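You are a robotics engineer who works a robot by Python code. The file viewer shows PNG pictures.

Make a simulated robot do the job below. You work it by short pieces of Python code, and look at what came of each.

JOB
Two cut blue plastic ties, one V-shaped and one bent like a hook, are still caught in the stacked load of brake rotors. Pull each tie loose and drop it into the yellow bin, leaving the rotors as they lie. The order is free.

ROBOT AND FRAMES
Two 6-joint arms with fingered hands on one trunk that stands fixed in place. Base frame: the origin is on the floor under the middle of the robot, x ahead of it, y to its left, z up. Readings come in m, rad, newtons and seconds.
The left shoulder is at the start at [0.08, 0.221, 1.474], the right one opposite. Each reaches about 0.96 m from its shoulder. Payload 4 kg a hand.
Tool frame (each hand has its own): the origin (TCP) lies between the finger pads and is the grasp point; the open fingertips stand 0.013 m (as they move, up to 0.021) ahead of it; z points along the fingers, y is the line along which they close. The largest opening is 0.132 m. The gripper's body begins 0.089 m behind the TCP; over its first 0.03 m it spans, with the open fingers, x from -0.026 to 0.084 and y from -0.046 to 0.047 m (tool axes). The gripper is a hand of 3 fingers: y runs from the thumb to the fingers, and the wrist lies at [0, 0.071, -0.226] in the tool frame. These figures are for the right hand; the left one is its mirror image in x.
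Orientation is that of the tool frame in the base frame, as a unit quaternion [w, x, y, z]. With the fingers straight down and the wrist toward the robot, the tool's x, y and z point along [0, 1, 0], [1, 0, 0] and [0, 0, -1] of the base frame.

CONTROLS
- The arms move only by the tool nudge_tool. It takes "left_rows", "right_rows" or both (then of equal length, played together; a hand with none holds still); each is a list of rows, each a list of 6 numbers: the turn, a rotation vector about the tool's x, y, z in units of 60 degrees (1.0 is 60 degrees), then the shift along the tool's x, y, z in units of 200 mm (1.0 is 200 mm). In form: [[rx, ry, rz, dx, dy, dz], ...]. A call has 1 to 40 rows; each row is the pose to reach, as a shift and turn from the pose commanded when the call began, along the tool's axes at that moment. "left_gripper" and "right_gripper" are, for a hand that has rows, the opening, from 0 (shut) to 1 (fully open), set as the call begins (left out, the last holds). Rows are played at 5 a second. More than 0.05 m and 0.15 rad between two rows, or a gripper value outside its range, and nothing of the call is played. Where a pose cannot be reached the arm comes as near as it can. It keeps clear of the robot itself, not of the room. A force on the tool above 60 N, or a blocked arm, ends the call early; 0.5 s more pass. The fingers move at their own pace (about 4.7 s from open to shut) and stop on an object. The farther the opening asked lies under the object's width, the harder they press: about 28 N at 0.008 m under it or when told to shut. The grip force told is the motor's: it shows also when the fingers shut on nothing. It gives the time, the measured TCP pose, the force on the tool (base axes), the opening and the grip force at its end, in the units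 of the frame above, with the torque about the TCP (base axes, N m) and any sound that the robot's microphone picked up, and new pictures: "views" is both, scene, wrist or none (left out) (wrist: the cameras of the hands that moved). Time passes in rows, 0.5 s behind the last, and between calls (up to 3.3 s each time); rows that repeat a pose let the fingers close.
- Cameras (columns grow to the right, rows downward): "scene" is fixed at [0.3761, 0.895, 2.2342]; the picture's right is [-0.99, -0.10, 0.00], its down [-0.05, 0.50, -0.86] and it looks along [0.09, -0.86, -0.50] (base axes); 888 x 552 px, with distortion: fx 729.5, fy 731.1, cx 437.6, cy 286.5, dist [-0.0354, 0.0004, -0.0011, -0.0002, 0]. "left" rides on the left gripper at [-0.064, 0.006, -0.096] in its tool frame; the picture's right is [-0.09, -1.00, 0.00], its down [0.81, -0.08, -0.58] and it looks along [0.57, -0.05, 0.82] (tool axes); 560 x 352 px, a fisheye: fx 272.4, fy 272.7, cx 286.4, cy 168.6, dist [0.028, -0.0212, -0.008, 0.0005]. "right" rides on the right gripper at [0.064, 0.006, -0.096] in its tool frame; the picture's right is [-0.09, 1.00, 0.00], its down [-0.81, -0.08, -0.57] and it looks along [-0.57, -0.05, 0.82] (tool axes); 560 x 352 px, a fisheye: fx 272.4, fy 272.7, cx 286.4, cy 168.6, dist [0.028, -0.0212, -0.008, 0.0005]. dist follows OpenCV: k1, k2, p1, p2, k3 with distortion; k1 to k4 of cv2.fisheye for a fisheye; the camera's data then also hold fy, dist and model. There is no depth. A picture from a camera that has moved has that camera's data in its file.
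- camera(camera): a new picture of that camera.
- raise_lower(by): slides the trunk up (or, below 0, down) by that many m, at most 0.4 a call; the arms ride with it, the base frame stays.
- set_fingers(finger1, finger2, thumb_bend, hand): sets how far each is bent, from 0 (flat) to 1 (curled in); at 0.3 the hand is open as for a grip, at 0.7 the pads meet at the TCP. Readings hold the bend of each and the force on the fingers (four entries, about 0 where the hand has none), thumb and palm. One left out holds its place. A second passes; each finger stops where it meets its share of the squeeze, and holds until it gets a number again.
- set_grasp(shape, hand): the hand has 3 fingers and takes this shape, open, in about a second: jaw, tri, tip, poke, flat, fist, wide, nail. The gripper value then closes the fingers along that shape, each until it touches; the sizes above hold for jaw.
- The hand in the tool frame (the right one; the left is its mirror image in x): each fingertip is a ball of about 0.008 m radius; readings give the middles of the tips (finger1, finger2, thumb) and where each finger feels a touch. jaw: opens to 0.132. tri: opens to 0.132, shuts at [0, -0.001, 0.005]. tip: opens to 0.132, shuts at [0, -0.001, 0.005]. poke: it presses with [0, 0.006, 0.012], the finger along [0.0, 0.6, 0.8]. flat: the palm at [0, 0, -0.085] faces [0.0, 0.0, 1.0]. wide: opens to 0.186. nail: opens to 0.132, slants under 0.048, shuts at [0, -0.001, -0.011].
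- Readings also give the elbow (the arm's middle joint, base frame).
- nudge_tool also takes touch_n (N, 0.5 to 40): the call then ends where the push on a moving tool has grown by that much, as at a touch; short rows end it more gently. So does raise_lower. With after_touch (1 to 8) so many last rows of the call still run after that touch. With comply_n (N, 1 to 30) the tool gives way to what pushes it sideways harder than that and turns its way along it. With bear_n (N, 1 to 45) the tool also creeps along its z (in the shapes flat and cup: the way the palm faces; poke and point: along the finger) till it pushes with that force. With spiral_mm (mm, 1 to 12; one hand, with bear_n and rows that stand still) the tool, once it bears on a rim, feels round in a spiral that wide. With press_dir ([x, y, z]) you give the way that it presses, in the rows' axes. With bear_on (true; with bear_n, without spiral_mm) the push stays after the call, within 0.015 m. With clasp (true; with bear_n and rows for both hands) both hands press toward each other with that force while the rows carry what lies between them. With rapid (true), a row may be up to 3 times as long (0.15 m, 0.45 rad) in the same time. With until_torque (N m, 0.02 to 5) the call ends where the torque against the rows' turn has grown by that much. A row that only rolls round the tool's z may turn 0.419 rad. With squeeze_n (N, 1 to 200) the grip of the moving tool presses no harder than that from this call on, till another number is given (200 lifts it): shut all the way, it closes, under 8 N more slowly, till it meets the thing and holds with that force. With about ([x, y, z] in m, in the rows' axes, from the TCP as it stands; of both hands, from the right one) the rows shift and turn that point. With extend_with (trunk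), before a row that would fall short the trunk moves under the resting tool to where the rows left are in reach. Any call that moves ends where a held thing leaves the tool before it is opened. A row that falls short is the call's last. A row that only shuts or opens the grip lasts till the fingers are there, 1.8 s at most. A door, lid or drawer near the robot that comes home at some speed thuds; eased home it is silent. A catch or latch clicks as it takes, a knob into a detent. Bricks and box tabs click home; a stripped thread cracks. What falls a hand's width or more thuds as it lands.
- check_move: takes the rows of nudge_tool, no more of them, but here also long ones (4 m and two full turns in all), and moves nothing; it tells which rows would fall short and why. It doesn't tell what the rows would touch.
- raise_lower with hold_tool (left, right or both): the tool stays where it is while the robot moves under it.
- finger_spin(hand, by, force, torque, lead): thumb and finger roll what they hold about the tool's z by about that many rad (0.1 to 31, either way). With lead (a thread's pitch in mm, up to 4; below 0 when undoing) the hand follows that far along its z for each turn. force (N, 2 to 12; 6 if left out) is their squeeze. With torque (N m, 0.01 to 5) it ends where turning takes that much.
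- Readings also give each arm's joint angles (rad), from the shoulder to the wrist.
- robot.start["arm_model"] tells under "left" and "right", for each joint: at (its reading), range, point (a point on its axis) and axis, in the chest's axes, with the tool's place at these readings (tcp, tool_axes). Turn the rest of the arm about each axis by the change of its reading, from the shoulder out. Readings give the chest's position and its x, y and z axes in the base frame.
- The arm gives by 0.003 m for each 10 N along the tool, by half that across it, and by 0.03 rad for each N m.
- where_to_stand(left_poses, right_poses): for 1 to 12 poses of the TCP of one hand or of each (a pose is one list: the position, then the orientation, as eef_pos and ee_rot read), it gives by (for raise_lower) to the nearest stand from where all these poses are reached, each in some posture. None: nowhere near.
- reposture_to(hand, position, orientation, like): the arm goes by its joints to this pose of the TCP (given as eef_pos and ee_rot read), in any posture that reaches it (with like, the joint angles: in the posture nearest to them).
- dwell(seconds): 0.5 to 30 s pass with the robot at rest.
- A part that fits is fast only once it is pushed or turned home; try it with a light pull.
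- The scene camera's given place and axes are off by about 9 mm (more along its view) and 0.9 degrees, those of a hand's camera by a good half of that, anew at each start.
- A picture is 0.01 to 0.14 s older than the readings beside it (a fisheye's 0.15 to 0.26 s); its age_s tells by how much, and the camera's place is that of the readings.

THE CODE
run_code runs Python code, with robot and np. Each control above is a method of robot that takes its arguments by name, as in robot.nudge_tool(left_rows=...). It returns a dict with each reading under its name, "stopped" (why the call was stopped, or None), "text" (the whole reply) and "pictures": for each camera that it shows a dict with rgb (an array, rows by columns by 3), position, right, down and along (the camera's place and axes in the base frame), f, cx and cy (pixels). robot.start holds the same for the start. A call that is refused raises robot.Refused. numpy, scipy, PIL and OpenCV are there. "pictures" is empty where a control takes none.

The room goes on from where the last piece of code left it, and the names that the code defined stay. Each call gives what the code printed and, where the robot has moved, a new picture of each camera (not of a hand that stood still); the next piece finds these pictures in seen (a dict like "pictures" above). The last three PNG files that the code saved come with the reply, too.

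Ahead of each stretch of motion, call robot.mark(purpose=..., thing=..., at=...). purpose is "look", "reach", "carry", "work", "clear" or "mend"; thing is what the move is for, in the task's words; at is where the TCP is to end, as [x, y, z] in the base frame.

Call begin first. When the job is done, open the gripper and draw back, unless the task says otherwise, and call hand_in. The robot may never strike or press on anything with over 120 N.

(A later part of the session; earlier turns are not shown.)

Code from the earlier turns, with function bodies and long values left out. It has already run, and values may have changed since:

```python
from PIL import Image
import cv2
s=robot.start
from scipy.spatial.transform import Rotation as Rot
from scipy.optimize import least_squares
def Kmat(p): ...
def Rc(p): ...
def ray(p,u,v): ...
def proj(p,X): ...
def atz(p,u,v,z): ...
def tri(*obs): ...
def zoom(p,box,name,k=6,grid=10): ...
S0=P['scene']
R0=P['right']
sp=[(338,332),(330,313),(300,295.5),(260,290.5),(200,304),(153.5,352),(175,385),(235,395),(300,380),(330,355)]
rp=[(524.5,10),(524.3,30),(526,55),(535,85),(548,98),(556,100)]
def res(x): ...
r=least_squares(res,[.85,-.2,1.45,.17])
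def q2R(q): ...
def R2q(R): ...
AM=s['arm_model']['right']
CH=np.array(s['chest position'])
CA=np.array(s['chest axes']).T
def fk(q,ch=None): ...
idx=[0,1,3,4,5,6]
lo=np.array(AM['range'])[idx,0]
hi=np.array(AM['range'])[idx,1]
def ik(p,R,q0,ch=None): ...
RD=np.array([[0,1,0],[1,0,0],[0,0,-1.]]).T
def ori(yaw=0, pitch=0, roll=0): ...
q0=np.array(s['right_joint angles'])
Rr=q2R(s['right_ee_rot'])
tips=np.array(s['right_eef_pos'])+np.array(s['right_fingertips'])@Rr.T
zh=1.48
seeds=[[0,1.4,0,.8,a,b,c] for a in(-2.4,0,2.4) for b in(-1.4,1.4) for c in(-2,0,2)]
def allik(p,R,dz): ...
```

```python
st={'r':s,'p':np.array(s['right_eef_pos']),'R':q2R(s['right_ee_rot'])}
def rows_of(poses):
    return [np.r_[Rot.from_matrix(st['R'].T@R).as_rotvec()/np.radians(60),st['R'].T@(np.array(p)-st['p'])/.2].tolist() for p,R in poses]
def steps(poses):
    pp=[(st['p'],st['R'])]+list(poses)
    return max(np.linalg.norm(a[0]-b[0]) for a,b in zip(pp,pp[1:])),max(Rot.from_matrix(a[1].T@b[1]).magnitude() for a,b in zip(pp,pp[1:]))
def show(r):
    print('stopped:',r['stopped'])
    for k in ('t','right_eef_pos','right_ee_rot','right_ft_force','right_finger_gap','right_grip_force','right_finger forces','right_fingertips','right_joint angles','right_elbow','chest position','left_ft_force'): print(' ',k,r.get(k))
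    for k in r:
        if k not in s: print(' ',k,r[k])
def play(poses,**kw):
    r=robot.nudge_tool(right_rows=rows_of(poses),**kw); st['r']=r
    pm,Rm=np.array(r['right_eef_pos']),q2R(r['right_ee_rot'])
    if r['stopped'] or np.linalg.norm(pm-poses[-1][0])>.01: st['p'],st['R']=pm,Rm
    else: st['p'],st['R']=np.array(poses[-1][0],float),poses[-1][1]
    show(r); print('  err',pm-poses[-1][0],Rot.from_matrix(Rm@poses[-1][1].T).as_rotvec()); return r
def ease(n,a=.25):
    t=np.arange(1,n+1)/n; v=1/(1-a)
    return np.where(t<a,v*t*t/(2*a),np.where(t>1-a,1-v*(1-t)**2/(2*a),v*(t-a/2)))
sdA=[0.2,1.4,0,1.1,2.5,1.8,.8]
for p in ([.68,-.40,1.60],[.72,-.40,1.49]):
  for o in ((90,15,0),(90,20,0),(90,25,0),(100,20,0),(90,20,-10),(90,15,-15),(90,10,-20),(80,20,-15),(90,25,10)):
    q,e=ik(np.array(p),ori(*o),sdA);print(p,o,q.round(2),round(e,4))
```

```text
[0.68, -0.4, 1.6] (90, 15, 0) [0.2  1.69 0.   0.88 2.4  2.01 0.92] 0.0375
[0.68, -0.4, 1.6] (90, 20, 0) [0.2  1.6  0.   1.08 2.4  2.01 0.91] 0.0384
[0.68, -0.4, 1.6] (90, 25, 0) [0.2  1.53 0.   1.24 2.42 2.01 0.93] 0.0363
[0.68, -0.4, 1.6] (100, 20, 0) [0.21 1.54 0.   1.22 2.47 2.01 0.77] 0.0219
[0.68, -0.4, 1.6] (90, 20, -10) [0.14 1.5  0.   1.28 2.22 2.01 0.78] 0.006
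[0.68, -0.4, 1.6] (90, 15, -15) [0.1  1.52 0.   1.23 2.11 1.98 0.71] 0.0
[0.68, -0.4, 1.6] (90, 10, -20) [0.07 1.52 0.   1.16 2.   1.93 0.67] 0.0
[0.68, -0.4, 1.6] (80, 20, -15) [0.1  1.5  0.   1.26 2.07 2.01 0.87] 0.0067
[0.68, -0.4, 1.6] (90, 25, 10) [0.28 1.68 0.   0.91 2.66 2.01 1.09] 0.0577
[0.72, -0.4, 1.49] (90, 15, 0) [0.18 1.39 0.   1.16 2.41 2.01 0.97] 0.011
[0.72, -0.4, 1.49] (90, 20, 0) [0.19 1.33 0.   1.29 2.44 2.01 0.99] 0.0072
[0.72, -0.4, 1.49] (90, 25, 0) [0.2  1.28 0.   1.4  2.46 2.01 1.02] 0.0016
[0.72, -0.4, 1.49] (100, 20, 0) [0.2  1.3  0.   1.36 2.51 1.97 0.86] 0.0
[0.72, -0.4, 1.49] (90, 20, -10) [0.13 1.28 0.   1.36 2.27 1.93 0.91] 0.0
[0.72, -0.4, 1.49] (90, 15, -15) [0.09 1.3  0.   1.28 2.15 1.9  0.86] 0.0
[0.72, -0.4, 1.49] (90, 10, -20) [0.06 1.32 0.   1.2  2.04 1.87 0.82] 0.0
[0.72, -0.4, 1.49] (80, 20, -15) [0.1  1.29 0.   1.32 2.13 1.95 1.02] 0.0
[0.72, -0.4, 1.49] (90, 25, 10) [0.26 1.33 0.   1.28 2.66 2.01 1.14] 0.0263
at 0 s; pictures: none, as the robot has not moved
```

```python
pA=np.array([.685,-.35,1.615]);RA=ori(90,14,-20)
qA,e=ik(pA,RA,sdA);print(qA,e)
def jpath(qa,qb,pb,Rb,n,bump=np.zeros(7),ch=None):
    pa,Ra,_=fk(qa,ch); dp=st['p']-pa; dr=Rot.from_matrix(st['R']@Ra.T).as_rotvec()
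    out=[]
    for t in ease(n,.2):
        p,R,_=fk(qa+(qb-qa)*t+bump*np.sin(np.pi*t),ch)
        out.append((p+dp*(1-t),Rot.from_rotvec(dr*(1-t)).as_matrix()@Rot.from_matrix(R).as_matrix()))
    out[-1]=(pb,Rb);return out
path=jpath(q0,qA,pA,RA,26,np.array([0,0,0,0,0,-.08,0]))
for p,R in path: print(p,R[:,2])
print(steps(path))
print(robot.check_move(right_rows=rows_of(path))['text'])
```

```text
[-0.0205  1.5382  0.      1.183   1.955   1.9483  0.7074] 9.307998584350936e-15
[ 0.2009 -0.2744  1.7884] [-0.009  -0.0075 -0.9999]
[ 0.2024 -0.2795  1.7889] [-0.0272 -0.0217 -0.9994]
[ 0.2052 -0.2882  1.7898] [-0.0561 -0.0463 -0.9973]
[ 0.2101 -0.3004  1.7911] [-0.0934 -0.0822 -0.9922]
[ 0.2181 -0.3161  1.7931] [-0.1353 -0.1306 -0.9822]
[ 0.2298 -0.3342  1.7954] [-0.1744 -0.1884 -0.9665]
[ 0.2443 -0.3519  1.7975] [-0.2028 -0.2474 -0.9474]
[ 0.2617 -0.3688  1.799 ] [-0.2202 -0.3059 -0.9263]
[ 0.2819 -0.3846  1.7997] [-0.2263 -0.3624 -0.9042]
[ 0.3047 -0.3989  1.7993] [-0.2214 -0.4152 -0.8824]
[ 0.3299 -0.4115  1.7974] [-0.2062 -0.463  -0.862 ]
[ 0.3572 -0.422   1.7939] [-0.1817 -0.5043 -0.8442]
[ 0.3864 -0.4301  1.7885] [-0.1492 -0.5379 -0.8297]
[ 0.4168 -0.4356  1.7811] [-0.1103 -0.5628 -0.8192]
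[ 0.4482 -0.4383  1.7716] [-0.0667 -0.5782 -0.8132]
[ 0.48   -0.4381  1.7599] [-0.0203 -0.5835 -0.8118]
[ 0.5117 -0.435   1.7461] [ 0.0269 -0.5787 -0.8151]
[ 0.543  -0.429   1.7302] [ 0.0733 -0.5637 -0.8227]
[ 0.5732 -0.42    1.7123] [ 0.1168 -0.5389 -0.8342]
[ 0.6021 -0.4083  1.6926] [ 0.1562 -0.5049 -0.8489]
[ 0.629  -0.394   1.6714] [ 0.1897 -0.4626 -0.866 ]
[ 0.6508 -0.3796  1.6518] [ 0.2135 -0.4197 -0.8822]
[ 0.6665 -0.3672  1.636 ] [ 0.2282 -0.383  -0.8951]
[ 0.677  -0.3578  1.6244] [ 0.2366 -0.3551 -0.9044]
[ 0.683  -0.352   1.6174] [ 0.2407 -0.3377 -0.9099]
[ 0.685 -0.35   1.615] [ 0.2419 -0.3319 -0.9118]
(np.float64(0.037171491121861355), 0.09707187792751638)
every row is in reach
right fingertips at the last pose, as now bent (base frame): [[0.672, -0.284, 1.583], [0.696, -0.282, 1.589], [0.684, -0.423, 1.638]]
at 0 s; pictures: scene
```

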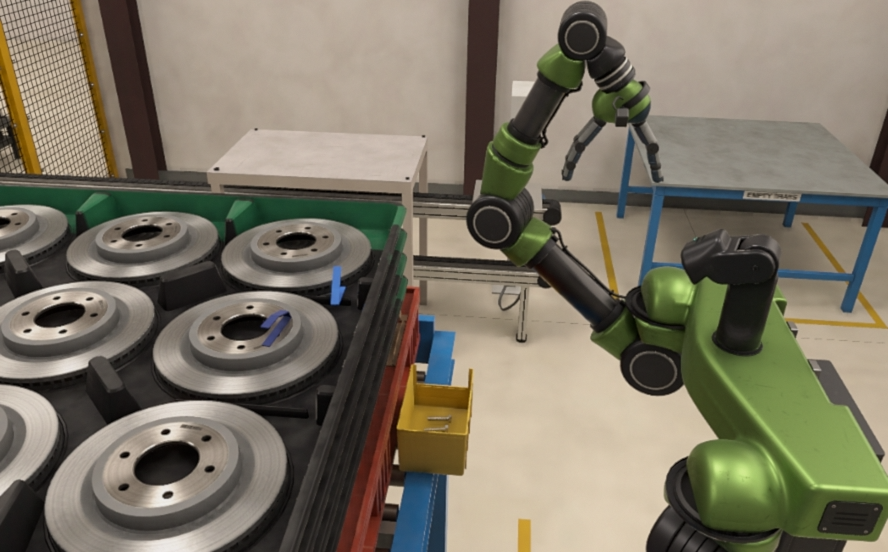

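```python
robot.mark(purpose='reach',thing='V-shaped blue tie',at=pA.tolist())
r=play(path,right_gripper=0.4)
```

```text
stopped: None
  t 6.5
  right_eef_pos [0.6826, -0.3513, 1.6164]
  right_ee_rot [0.119, -0.02, 0.977, -0.173]
  right_ft_force [-0.5, -0.5, -0.3]
  right_finger_gap 0.0522
  right_grip_force 0.1
  right_finger forces [0.0, 0.0, 0.1, 0.0, 0.0, 0.0]
  right_fingertips [[0.012, 0.034, 0.0049], [-0.0122, 0.0337, 0.0049], [-0.0006, -0.0364, 0.0038]]
  right_joint angles [-0.017, 1.539, 0.0, 1.204, 1.946, 1.957, 0.686]
  right_elbow [0.4546, -0.2141, 1.5026]
  chest position [0.0056, 0.0018, 1.4726]
  left_ft_force [-0.9, -0.8, 0.2]
  right joints allow a turn about the tool's z of [0.175, -1.222]
  err [-0.0024 -0.0013  0.0014] [-0.0012  0.0015 -0.0028]
at 6 s; pictures: scene, right
```

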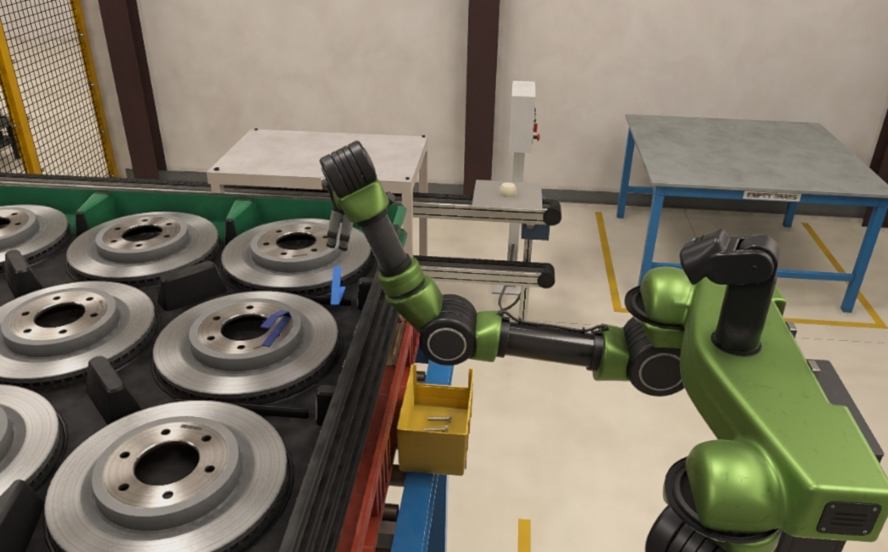

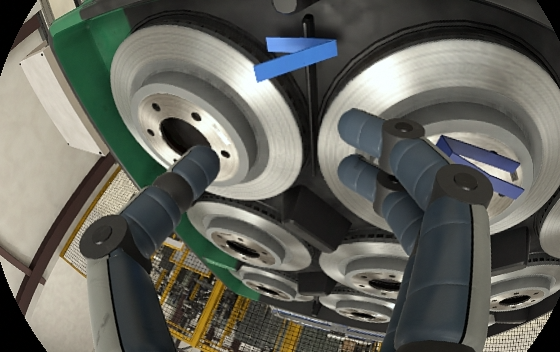

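```python
R1=seen['right'];S1=seen['scene']
print({k:v for k,v in R1.items() if k!='rgb'})
zoom(R1,(240,10,360,100),'a.png',9)
zoom(R1,(420,115,540,215),'b.png',9)
zoom(S1,(300,220,380,320),'c.png',10)
```

```text
{'position': array([ 0.599 , -0.3172,  1.6884]), 'right': array([ 0.0943,  0.9422, -0.3214]), 'down': array([0.654 , 0.1848, 0.7335]), 'along': array([ 0.7506, -0.2795, -0.5988]), 'f': 272.4, 'cx': 286.4, 'cy': 168.6, 'fy': 272.7, 'dist': array([ 0.028 , -0.0212, -0.008 ,  0.0005]), 'model': 'fisheye', 'age_s': 0.178}
at 6 s; pictures: a.png, b.png, c.png
```

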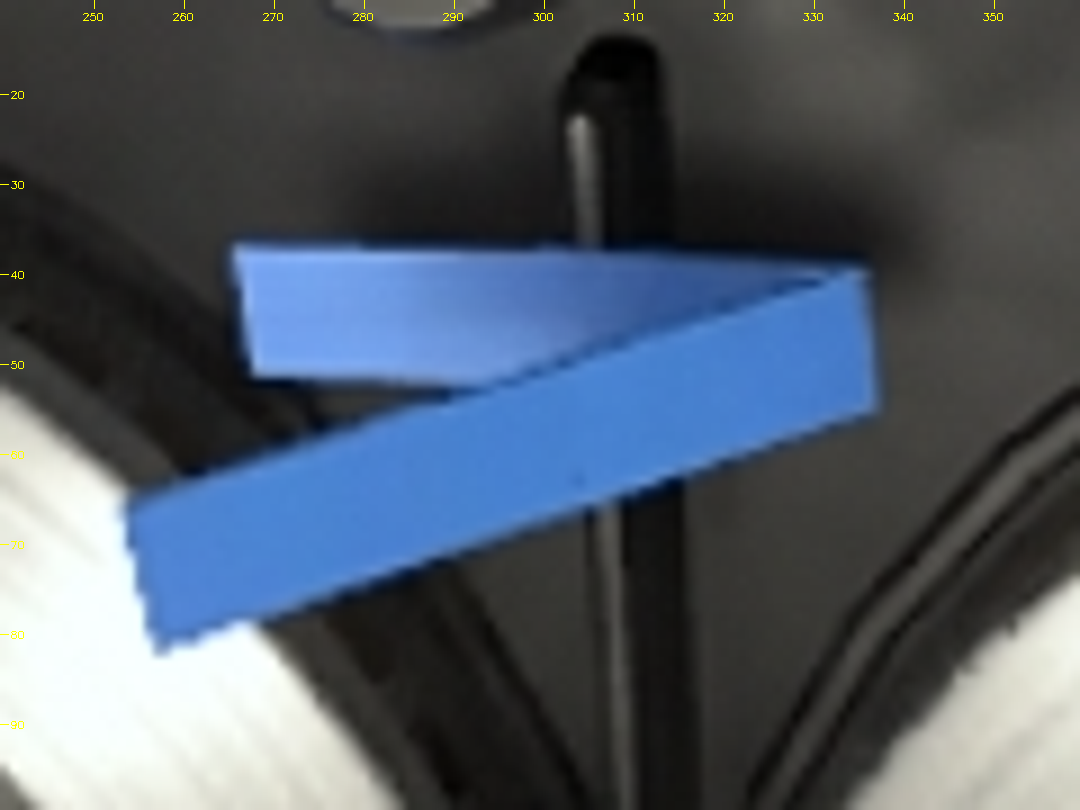

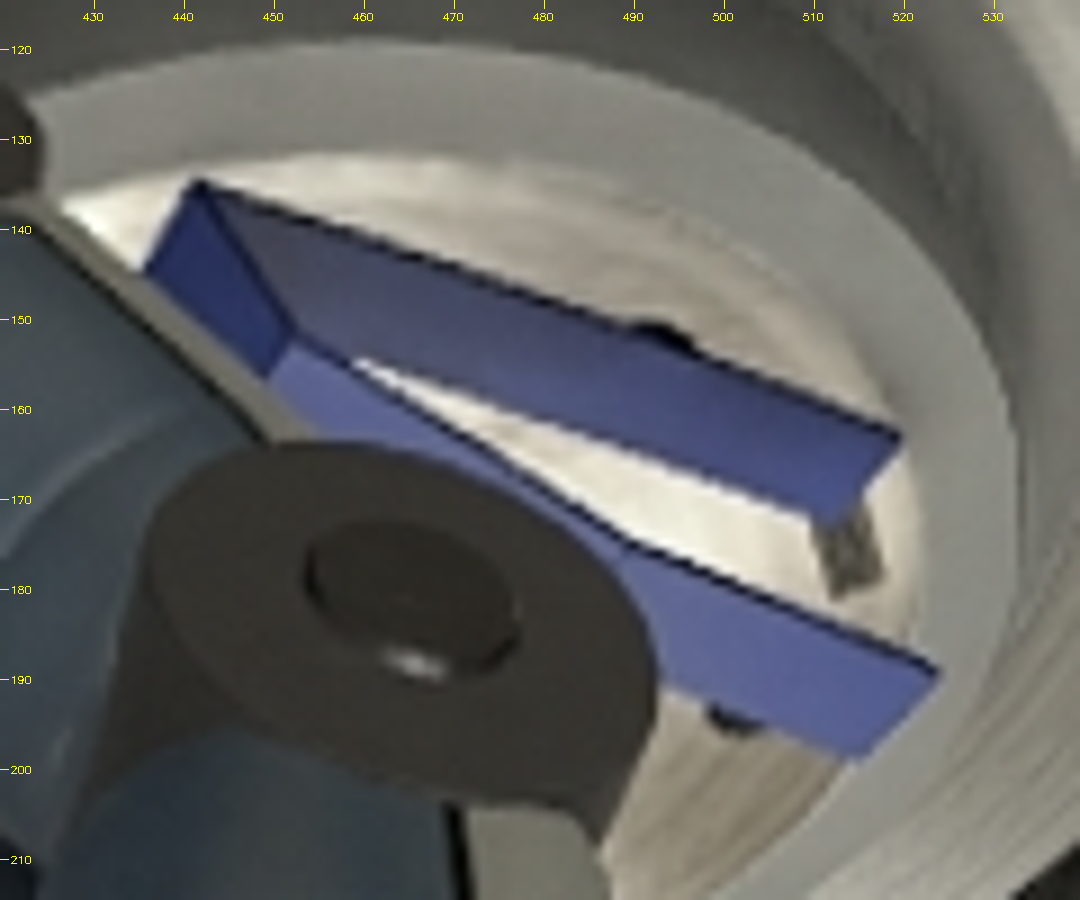

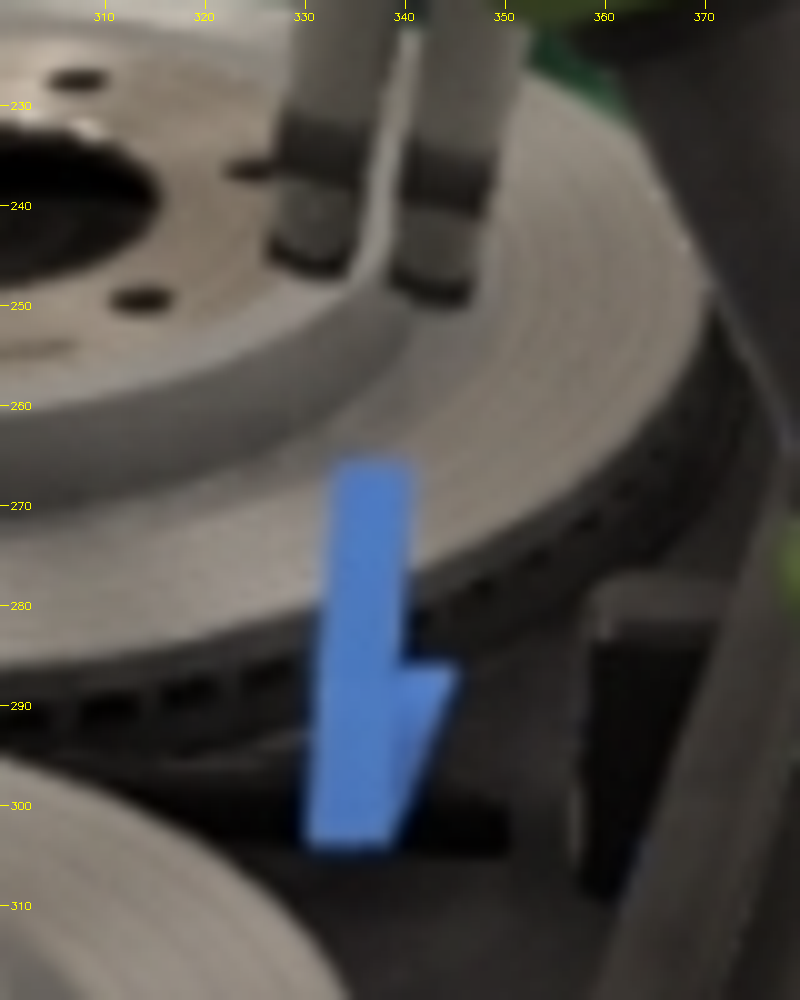

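```python
r1=st['r']
views={'S':(S0,None),'R0':(R0,s),'R1':(R1,r1)}
obs={
'Vapex_n':[('S',338.7,304.3),('R1',335.8,39)],
'Vapex_f':[('S',330.3,304),('R1',337.5,55)],
'Vup_n':[('S',341,265.6),('R1',253.3,65.5)],
'Vup_f':[('S',332.8,265.3),('R1',256.7,82.5)],
'Vlo_n':[('S',345.6,286),('R1',265.4,36.5)],
'Hlo_end_n':[('S',269.3,346.3),('R1',520,163)],
'Hlo_end_f':[('S',261.5,345),('R1',511.5,173)],
'Hbend0_n':[('S',291,316.8),('R1',441.7,134.5)],
'Hbend1_n':[('S',288.3,311),('R1',452.3,152)],
'Hbend2_n':[('S',278.5,316.3),('R1',489,174.7)],
'Hup_end_n':[('S',268,327.5),('R1',524,189)],
'Hup_end_f':[('S',259.8,326.3),('R1',515,199.5)],
'bin1':[('S',398,429),('R0',426,26)],'bin2':[('S',467,434),('R0',375,24)],
'red':[('S',419,287.5),('R0',415.5,189)],'blue':[('S',455,332),('R0',374.5,173.5)],
}
for k,o in obs.items(): print(k,*tri(*[(views[c][0],u,v) for c,u,v in o]))
def tipsW(r): return np.array(r['right_eef_pos'])+np.array(r['right_fingertips'])@q2R(r['right_ee_rot']).T
print(proj(S1,tipsW(r1)),proj(R1,tipsW(r1)),proj(R0,tipsW(s)))
def overlay(p,X,name,rad=None,k=2):
    a=cv2.resize(p['rgb'],None,fx=k,fy=k,interpolation=cv2.INTER_CUBIC)
    for x,(u,v) in zip(X,proj(p,X)):
        c=(int((u+.5)*k),int((v+.5)*k));cv2.circle(a,c,2,(255,0,0),-1)
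        if rad: cv2.circle(a,c,int(k*p['f']*rad/np.linalg.norm(x-p['position'])),(255,255,0),1)
    Image.fromarray(a).save(name)
overlay(R1,tipsW(r1),'a.png',.008,3);overlay(R0,tipsW(s),'b.png',.008,3)
```

```text
Vapex_n [ 0.7052 -0.362   1.4428] [0.0043, 0.0043]
Vapex_f [ 0.7225 -0.3605  1.443 ] [0.0045, 0.0045]
Vup_n [ 0.7106 -0.4243  1.4989] [0.0042, 0.0042]
Vup_f [ 0.7287 -0.4249  1.4981] [0.0041, 0.0041]
Vlo_n [ 0.7057 -0.4339  1.4449] [0.0045, 0.0045]
Hlo_end_n [ 0.7831 -0.1474  1.4793] [0.0045, 0.0045]
Hlo_end_f [ 0.7991 -0.1502  1.4794] [0.0038, 0.0038]
Hbend0_n [ 0.7711 -0.2482  1.4788] [0.0047, 0.0047]
Hbend1_n [ 0.7722 -0.2383  1.4983] [0.004, 0.004]
Hbend2_n [ 0.7779 -0.1978  1.5116] [0.004, 0.004]
Hup_end_n [ 0.7826 -0.1524  1.516 ] [0.0047, 0.0047]
Hup_end_f [ 0.7988 -0.1542  1.5166] [0.0041, 0.0041]
bin1 [ 0.5728 -0.2777  1.187 ] [0.0088, 0.0088]
bin2 [ 0.4259 -0.2779  1.1884] [0.0075, 0.0075]
red [ 0.5919 -0.7967  1.2303] [0.0101, 0.0101]
blue [ 0.4937 -0.8436  1.0627] [0.0107, 0.0107]
[[347.7035 247.8754]
 [335.2314 245.0976]
 [347.7294 219.8985]] [[361.6628 121.778 ]
 [358.342  168.8396]
 [204.7365 161.2828]] [[447.9058 124.8954]
 [438.802  169.6447]
 [140.1946 173.0147]]
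at 6 s; pictures: a.png, b.png
```

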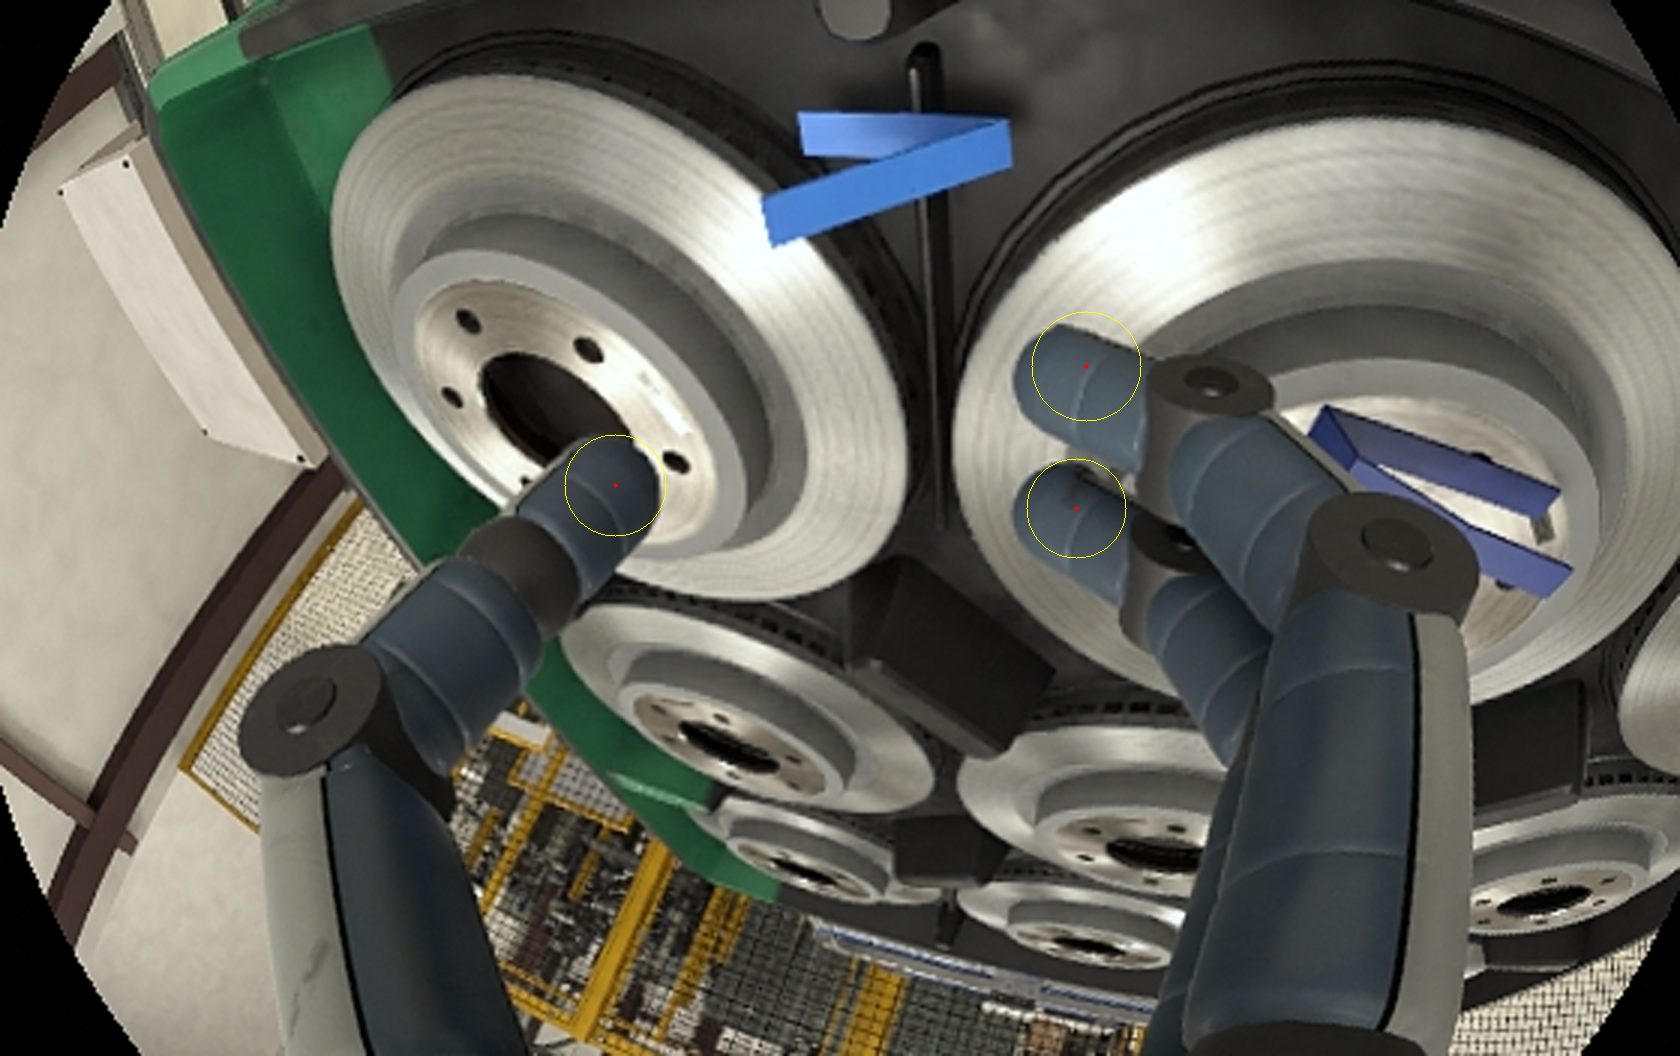

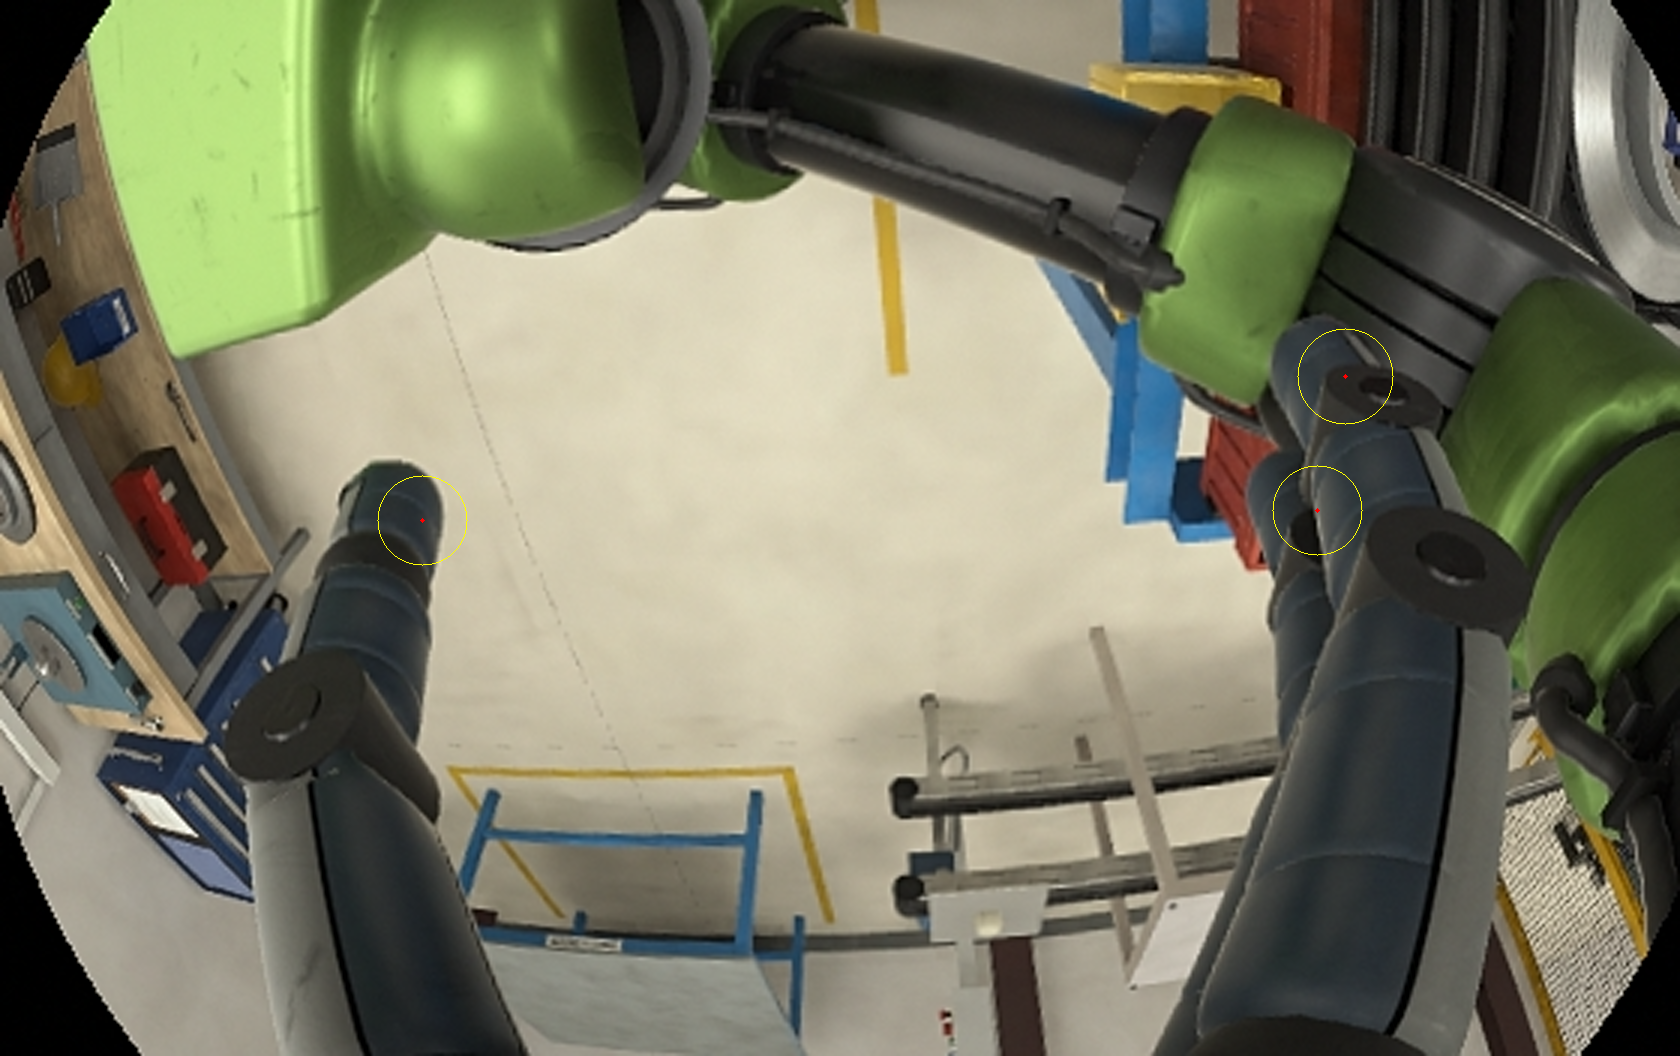

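```python
known=[('S',tipsW(r1)[0],342.7,246.5,1.),('S',tipsW(r1)[1],330.8,243.8,1.),('S',tipsW(s)[0],566.8,176.3,1.),('S',tipsW(s)[2],656.5,177.5,1.),
('R1',tipsW(r1)[0],355.5,125.5,4),('R1',tipsW(r1)[1],353.5,170,4),('R1',tipsW(r1)[2],203,161,4),('R0',tipsW(s)[0],439.5,120.5,4),('R0',tipsW(s)[2],131,168,4)]
def corr(p,x):
    x=x[:6] if p['model']!='fisheye' else x[6:12]
    M=Rc(p);q=dict(p);q['position']=p['position']+M.T@x[:3]
    M2=Rot.from_rotvec(x[3:]).as_matrix()@M;q['right'],q['down'],q['along']=M2;return q
def BA():
    keys=list(obs);X0=np.array([tri(*[(views[c][0],u,v) for c,u,v in obs[k]])[0] for k in keys])
    def f(x):
        V={c:corr(v[0],x) for c,v in views.items()};X=x[12:].reshape(-1,3)
        out=[x[:12]/np.r_[.005,.005,.009,[.009]*3,.003,.003,.004,[.0055]*3]]
        for k,Xi in zip(keys,X):
            for c,u,v in obs[k]: out.append((proj(V[c],Xi)[0]-[u,v])/(1.2 if c=='R0' else .5 if c=='S' else .9))
        for c,Xi,u,v,sg in known: out.append((proj(V[c],Xi)[0]-[u,v])/sg)
        return np.concatenate(out)
    r=least_squares(f,np.r_[np.zeros(12),X0.ravel()],x_scale=.01)
    print('cam',r.x[:12],'rms',np.sqrt(np.mean(r.fun**2)),np.abs(r.fun).max())
    return r.x[:12],dict(zip(keys,r.x[12:].reshape(-1,3)))
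cx,X=BA()
for k,v in X.items(): print(k,v)
print('post',tri((corr(S0,cx),366,279.5),(corr(R1,cx),284.5,2)))
Vap=(X['Vapex_n']+X['Vapex_f'])/2;Vup=(X['Vup_n']+X['Vup_f'])/2
d=Vup-Vap;print(d,np.linalg.norm(d),X['Vup_n']-X['Vup_f'],X['Vapex_n']-X['Vapex_f'])
g=Vap+.62*d
for p in (g,g+[0,.035,.04],g+[0,0,.1],[.5,-.39,1.58],[.5,-.39,1.4],[.5,-.39,1.3],[.5,-.39,1.22]):
  for o in ((177,0,-41),(177,0,-30),(177,15,-35),(150,20,-20)):
    q,e=ik(np.array(p),ori(*o),[0.2,1.2,0,1.4,2.5,1.6,-.3]);print(np.array(p),o,q.round(2),round(e,4),fk(q)[2][3])
```

```text
cam [-0.0002 -0.0013  0.0083  0.0016 -0.0055  0.0079  0.0018  0.0003 -0.0017
  0.0011 -0.0067 -0.0025] rms 0.40552080124088397 1.4971243345261769
Vapex_n [ 0.6987 -0.3572  1.4456]
Vapex_f [ 0.7155 -0.3553  1.4461]
Vup_n [ 0.7032 -0.4169  1.5028]
Vup_f [ 0.7206 -0.4168  1.5024]
Vlo_n [ 0.6989 -0.4273  1.4482]
Hlo_end_n [ 0.7754 -0.1454  1.4817]
Hlo_end_f [ 0.791  -0.1481  1.4819]
Hbend0_n [ 0.7633 -0.2449  1.4815]
Hbend1_n [ 0.7645 -0.2353  1.5008]
Hbend2_n [ 0.7702 -0.1955  1.5138]
Hup_end_n [ 0.7751 -0.1507  1.518 ]
Hup_end_f [ 0.7909 -0.1524  1.5187]
bin1 [ 0.568  -0.2747  1.1969]
bin2 [ 0.4224 -0.2755  1.1968]
red [ 0.5853 -0.7806  1.2464]
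blue [ 0.4892 -0.8291  1.0791]
post (array([ 0.6486, -0.388 ,  1.4903]), [0.003, 0.003])
[ 0.0048 -0.0606  0.0567] 0.0831493561965468 [-0.0174 -0.0001  0.0004] [-0.0168 -0.0018 -0.0005]
[ 0.71   -0.3938  1.481 ] (177, 0, -41) [ 0.04  1.18  0.    1.46  2.61  1.74 -0.61] 0.0 [ 0.4416 -0.2349  1.3674]
[ 0.71   -0.3938  1.481 ] (177, 0, -30) [ 0.1   1.25  0.    1.4   2.78  1.82 -0.49] 0.0 [ 0.446  -0.2579  1.3906]
[ 0.71   -0.3938  1.481 ] (177, 15, -35) [ 0.11  1.09  0.    1.69  2.86  1.69 -0.58] 0.0022 [ 0.4289 -0.2575  1.3355]
[ 0.71   -0.3938  1.481 ] (150, 20, -20) [ 0.15  1.1   0.    1.7   2.77  1.66 -0.02] 0.0 [ 0.428  -0.2729  1.3383]
[ 0.71   -0.3588  1.521 ] (177, 0, -41) [-0.02  1.28  0.    1.39  2.55  1.78 -0.6 ] 0.0 [ 0.4502 -0.2121  1.4015]
[ 0.71   -0.3588  1.521 ] (177, 0, -30) [ 0.04  1.34  0.    1.34  2.73  1.86 -0.48] 0.0 [ 0.4538 -0.2353  1.4249]
[ 0.71   -0.3588  1.521 ] (177, 15, -35) [ 0.04  1.19  0.    1.64  2.81  1.74 -0.57] 0.0 [ 0.442  -0.2353  1.3688]
[ 0.71   -0.3588  1.521 ] (150, 20, -20) [ 0.08  1.19  0.    1.66  2.71  1.71 -0.02] 0.0 [ 0.4419 -0.2494  1.3715]
[ 0.71   -0.3938  1.581 ] (177, 0, -41) [ 0.04  1.43  0.    1.27  2.6   1.78 -0.64] 0.0 [ 0.4566 -0.2355  1.4574]
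[ 0.71   -0.3938  1.581 ] (177, 0, -30) [ 0.1   1.5   0.    1.19  2.78  1.85 -0.5 ] 0.0 [ 0.4552 -0.2588  1.4846]
[ 0.71   -0.3938  1.581 ] (177, 15, -35) [ 0.11  1.34  0.    1.52  2.86  1.76 -0.6 ] 0.0015 [ 0.4519 -0.2605  1.4248]
[ 0.71   -0.3938  1.581 ] (150, 20, -20) [ 0.15  1.35  0.    1.53  2.77  1.72 -0.04] 0.0 [ 0.4503 -0.2763  1.4284]
[ 0.5  -0.39  1.58] (177, 0, -41) [-0.04  1.16  0.    2.03  2.29  2.01 -1.01] 0.0716 [ 0.439  -0.2063  1.3588]
[ 0.5  -0.39  1.58] (177, 0, -30) [ 0.01  1.18  0.    1.96  2.4   2.01 -0.84] 0.1112 [ 0.4419 -0.2235  1.3675]
[ 0.5  -0.39  1.58] (177, 15, -35) [ 0.05  1.12  0.    2.19  2.63  2.01 -0.83] 0.0811 [ 0.4342 -0.2393  1.3456]
[ 0.5  -0.39  1.58] (150, 20, -20) [ 0.12  1.18  0.    2.18  2.57  2.01 -0.33] 0.0686 [ 0.4387 -0.2642  1.3657]
[ 0.5  -0.39  1.4 ] (177, 0, -41) [ 0.03  0.71  0.    2.3   2.51  2.01 -0.84] 0.021 [ 0.3545 -0.2296  1.2155]
[ 0.5  -0.39  1.4 ] (177, 0, -30) [ 0.1   0.72  0.    2.27  2.66  2.01 -0.68] 0.0558 [ 0.3537 -0.2488  1.216 ]
[ 0.5  -0.39  1.4 ] (177, 15, -35) [ 0.15  0.68  0.    2.47  2.86  2.01 -0.7 ] 0.0157 [ 0.342  -0.2605  1.2057]
[ 0.5  -0.39  1.4 ] (150, 20, -20) [ 0.24  0.72  0.    2.47  2.82  2.01 -0.17] 0.0067 [ 0.3491 -0.2857  1.218 ]
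[ 0.5  -0.39  1.3 ] (177, 0, -41) [ 0.06  0.47  0.    2.34  2.6   1.89 -0.71] 0.0 [ 0.2832 -0.2312  1.1564]
[ 0.5  -0.39  1.3 ] (177, 0, -30) [ 0.15  0.53  0.    2.33  2.79  2.01 -0.59] 0.0047 [ 0.3016 -0.2536  1.1707]
[ 0.5  -0.39  1.3 ] (177, 15, -35) [ 0.14  0.38  0.    2.5   2.86  1.78 -0.62] 0.0105 [ 0.2531 -0.2441  1.1398]
[ 0.5  -0.39  1.3 ] (150, 20, -20) [ 0.25  0.4   0.    2.52  2.86  1.75 -0.08] 0.0 [ 0.2548 -0.2638  1.1427]
[ 0.5  -0.39  1.22] (177, 0, -41) [ 0.05  0.26  0.    2.31  2.62  1.67 -0.58] 0.0 [ 0.2124 -0.2273  1.121 ]
[ 0.5  -0.39  1.22] (177, 0, -30) [ 0.15  0.33  0.    2.32  2.82  1.81 -0.51] 0.0 [ 0.2351 -0.244   1.1311]
[ 0.5  -0.39  1.22] (177, 15, -35) [ 0.14  0.14  0.    2.45  2.86  1.5  -0.54] 0.0115 [ 0.1684 -0.232   1.1076]
[ 0.5  -0.39  1.22] (150, 20, -20) [0.25 0.15 0.   2.48 2.86 1.47 0.  ] 0.0 [ 0.1698 -0.2425  1.1085]
at 6 s; pictures: none, as the robot has not moved
```

```python
def line(pb,Rb,n,pa=None,Ra=None,a=.25):
    pa=st['p'] if pa is None else pa;Ra=st['R'] if Ra is None else Ra
    w=Rot.from_matrix(Rb@Ra.T).as_rotvec()
    return [(pa+(np.array(pb)-pa)*t,Rot.from_rotvec(w*t).as_matrix()@Ra) for t in ease(n,a)]
RV=ori(180,0,-42)
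pre=g-.05*RV[:,2]
path=line(pre,RV,17)
print(steps(path));c=robot.check_move(right_rows=rows_of(path));print(c['text'])
if 'every row is in reach' in c['text']:
    robot.mark(purpose='reach',thing='V-shaped blue tie',at=pre.tolist())
    r2=play(path,right_gripper=0.33)
```

```text
(np.float64(0.007885375832158228), 0.13070067087047457)
every row is in reach
right fingertips at the last pose, as now bent (base frame): [[0.674, -0.374, 1.523], [0.674, -0.356, 1.507], [0.744, -0.364, 1.516]]
stopped: None
  t 10.2
  right_eef_pos [0.7068, -0.3623, 1.5183]
  right_ee_rot [-0.254, -0.659, 0.661, -0.251]
  right_ft_force [0.7, -0.2, -0.1]
  right_finger_gap 0.0429
  right_grip_force 0.1
  right_finger forces [0.1, 0.0, 0.1, 0.1, 0.1, 0.1]
  right_fingertips [[0.0119, 0.0293, 0.0054], [-0.0116, 0.0287, 0.0051], [0.0002, -0.0312, 0.005]]
  right_joint angles [-0.014, 1.267, 0.0, 1.424, 2.573, 1.81, -0.658]
  right_elbow [0.448, -0.2172, 1.4]
  chest position [0.0057, 0.0019, 1.4726]
  left_ft_force [-0.6, 0.1, -0.2]
  right joints allow a turn about the tool's z of [2.094, -0.349]
  err [-0.0032 -0.0019  0.0001] [ 0.0022  0.0029 -0.0042]
at 10 s; pictures: scene, right
```

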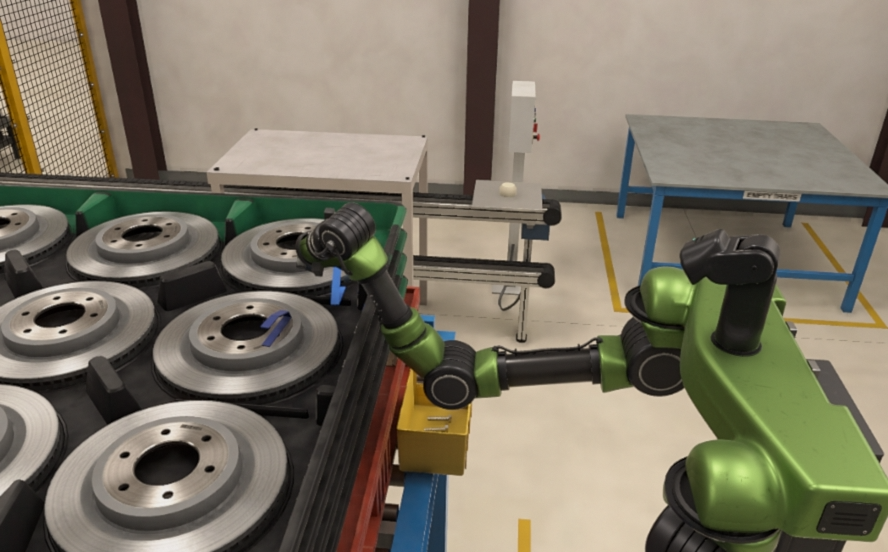

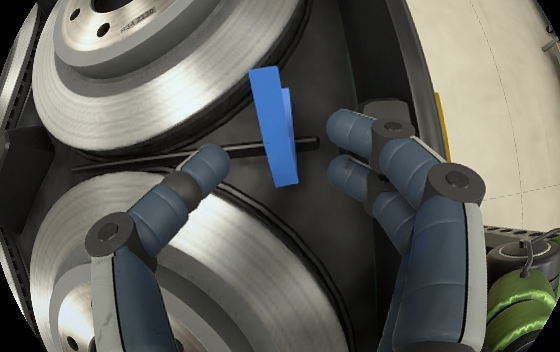

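```python
R2=seen['right'];S2=seen['scene']
print({k:v for k,v in R2.items() if k!='rgb'})
zoom(R2,(225,55,335,200),'a.png',8)
cam=robot.camera(camera='right');print(cam['text'])
```

```text
{'position': array([ 0.7021, -0.3445,  1.633 ]), 'right': array([-0.9955,  0.073 , -0.0594]), 'down': array([ 0.0795,  0.9899, -0.1167]), 'along': array([ 0.0503, -0.1209, -0.9914]), 'f': 272.4, 'cx': 286.4, 'cy': 168.6, 'fy': 272.7, 'dist': array([ 0.028 , -0.0212, -0.008 ,  0.0005]), 'model': 'fisheye', 'age_s': 0.177}
taken
at 10 s; pictures: a.png
```

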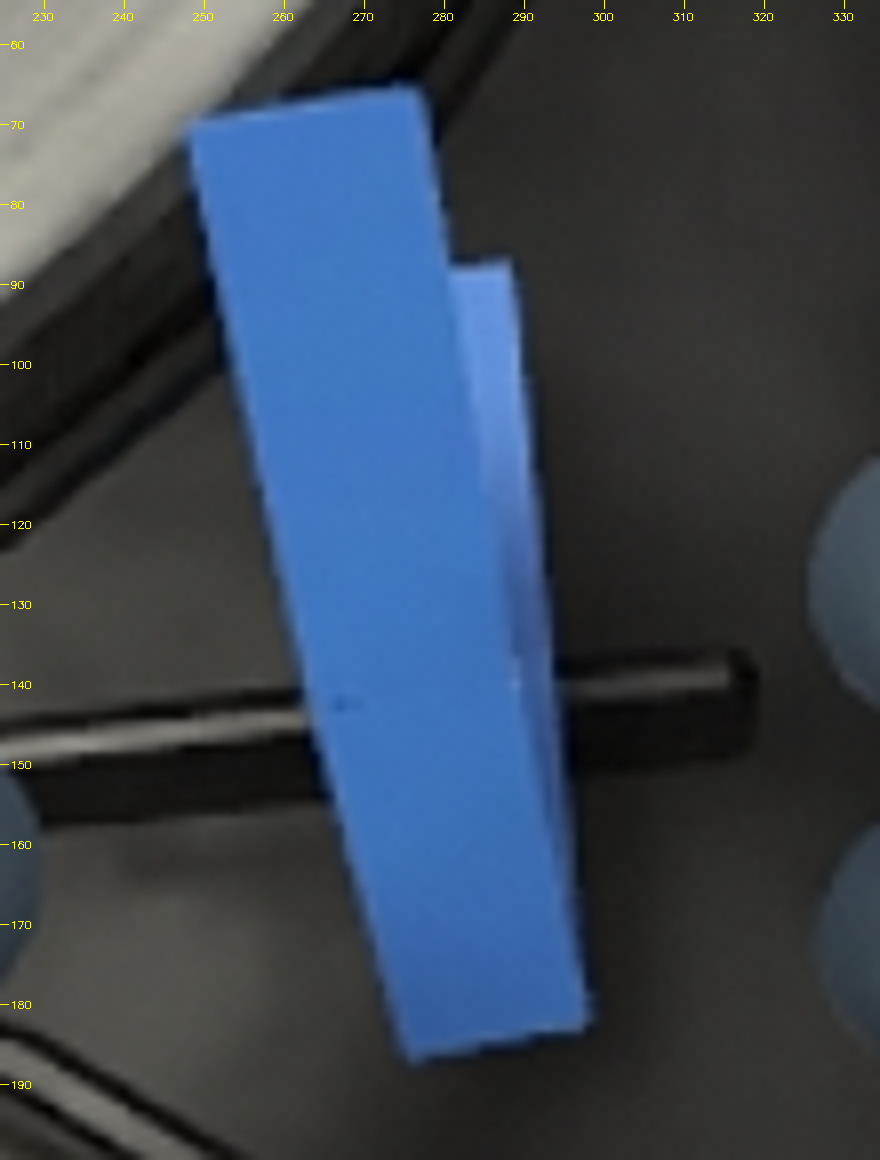

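```python
views['R2']=(R2,r2)
for k,uv in dict(Vapex_n=(298.5,182.8),Vapex_f=(275,187.3),Vup_n=(277.5,65),Vup_f=(247.7,69.8),Vlo_n=(288.7,87)).items():
    print(k,proj(corr(R2,cx),X[k]),uv);obs[k].append(('R2',*uv))
known+= [('R2',tipsW(r2)[0],344,127,3),('R2',tipsW(r2)[1],343,172,3),('R2',tipsW(r2)[2],213,160.5,3)]
cx,X=BA()
Rm=q2R(r2['right_ee_rot']);pm=np.array(r2['right_eef_pos'])
for k,v in X.items(): print(k,v,Rm.T@(v-pm))
print('cam in tool',Rm.T@(R2['position']-pm), q2R(r1['right_ee_rot']).T@(R1['position']-r1['right_eef_pos']))
overlay(corr(R2,cx),tipsW(r2),'a.png',.008,3)
```

```text
Vapex_n [[301.6207 180.8731]] (298.5, 182.8)
Vapex_f [[277.7024 185.4017]] (275, 187.3)
Vup_n [[283.5741  62.7403]] (277.5, 65)
Vup_f [[251.7703  66.5791]] (247.7, 69.8)
Vlo_n [[292.9978  85.3985]] (288.7, 87)
cam [ 0.0019 -0.0028  0.0059  0.0035 -0.0035  0.0095  0.0032 -0.0007 -0.0008
  0.0036 -0.005  -0.0024] rms 0.46738855265689744 1.451312454241048
Vapex_n [ 0.6998 -0.3567  1.4436] [-0.0541  0.0068  0.0519]
Vapex_f [ 0.7165 -0.3548  1.4442] [-0.0551 -0.0099  0.0501]
Vup_n [ 0.7053 -0.4176  1.4996] [0.0288 0.0012 0.0508]
Vup_f [ 0.7219 -0.4165  1.5003] [ 0.0283 -0.0153  0.0495]
Vlo_n [ 0.7008 -0.4278  1.4451] [-0.0001  0.0055  0.0982]
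Hlo_end_n [ 0.7764 -0.1446  1.4799] [-0.1878 -0.0688 -0.1171]
Hlo_end_f [ 0.7921 -0.1473  1.4801] [-0.1857 -0.0845 -0.1155]
Hbend0_n [ 0.7644 -0.2442  1.4796] [-0.1138 -0.0572 -0.0503]
Hbend1_n [ 0.7655 -0.2346  1.4991] [-0.108  -0.0582 -0.0713]
Hbend2_n [ 0.7712 -0.1947  1.5122] [-0.1289 -0.0637 -0.1076]
Hup_end_n [ 0.776  -0.1499  1.5163] [-0.1595 -0.0683 -0.1406]
Hup_end_f [ 0.7919 -0.1516  1.517 ] [-0.1579 -0.0842 -0.1401]
bin1 [ 0.569  -0.2766  1.1921] [-0.2814  0.1372  0.1864]
bin2 [ 0.4227 -0.2772  1.1926] [-0.2804  0.2834  0.1872]
red [ 0.588  -0.7872  1.2395] [0.1304 0.1162 0.4917]
blue [ 0.4914 -0.8376  1.07  ] [0.055  0.2121 0.6521]
cam in tool [ 0.0633  0.0051 -0.0973] [ 0.0622  0.0071 -0.0971]
at 10 s; pictures: a.png
```

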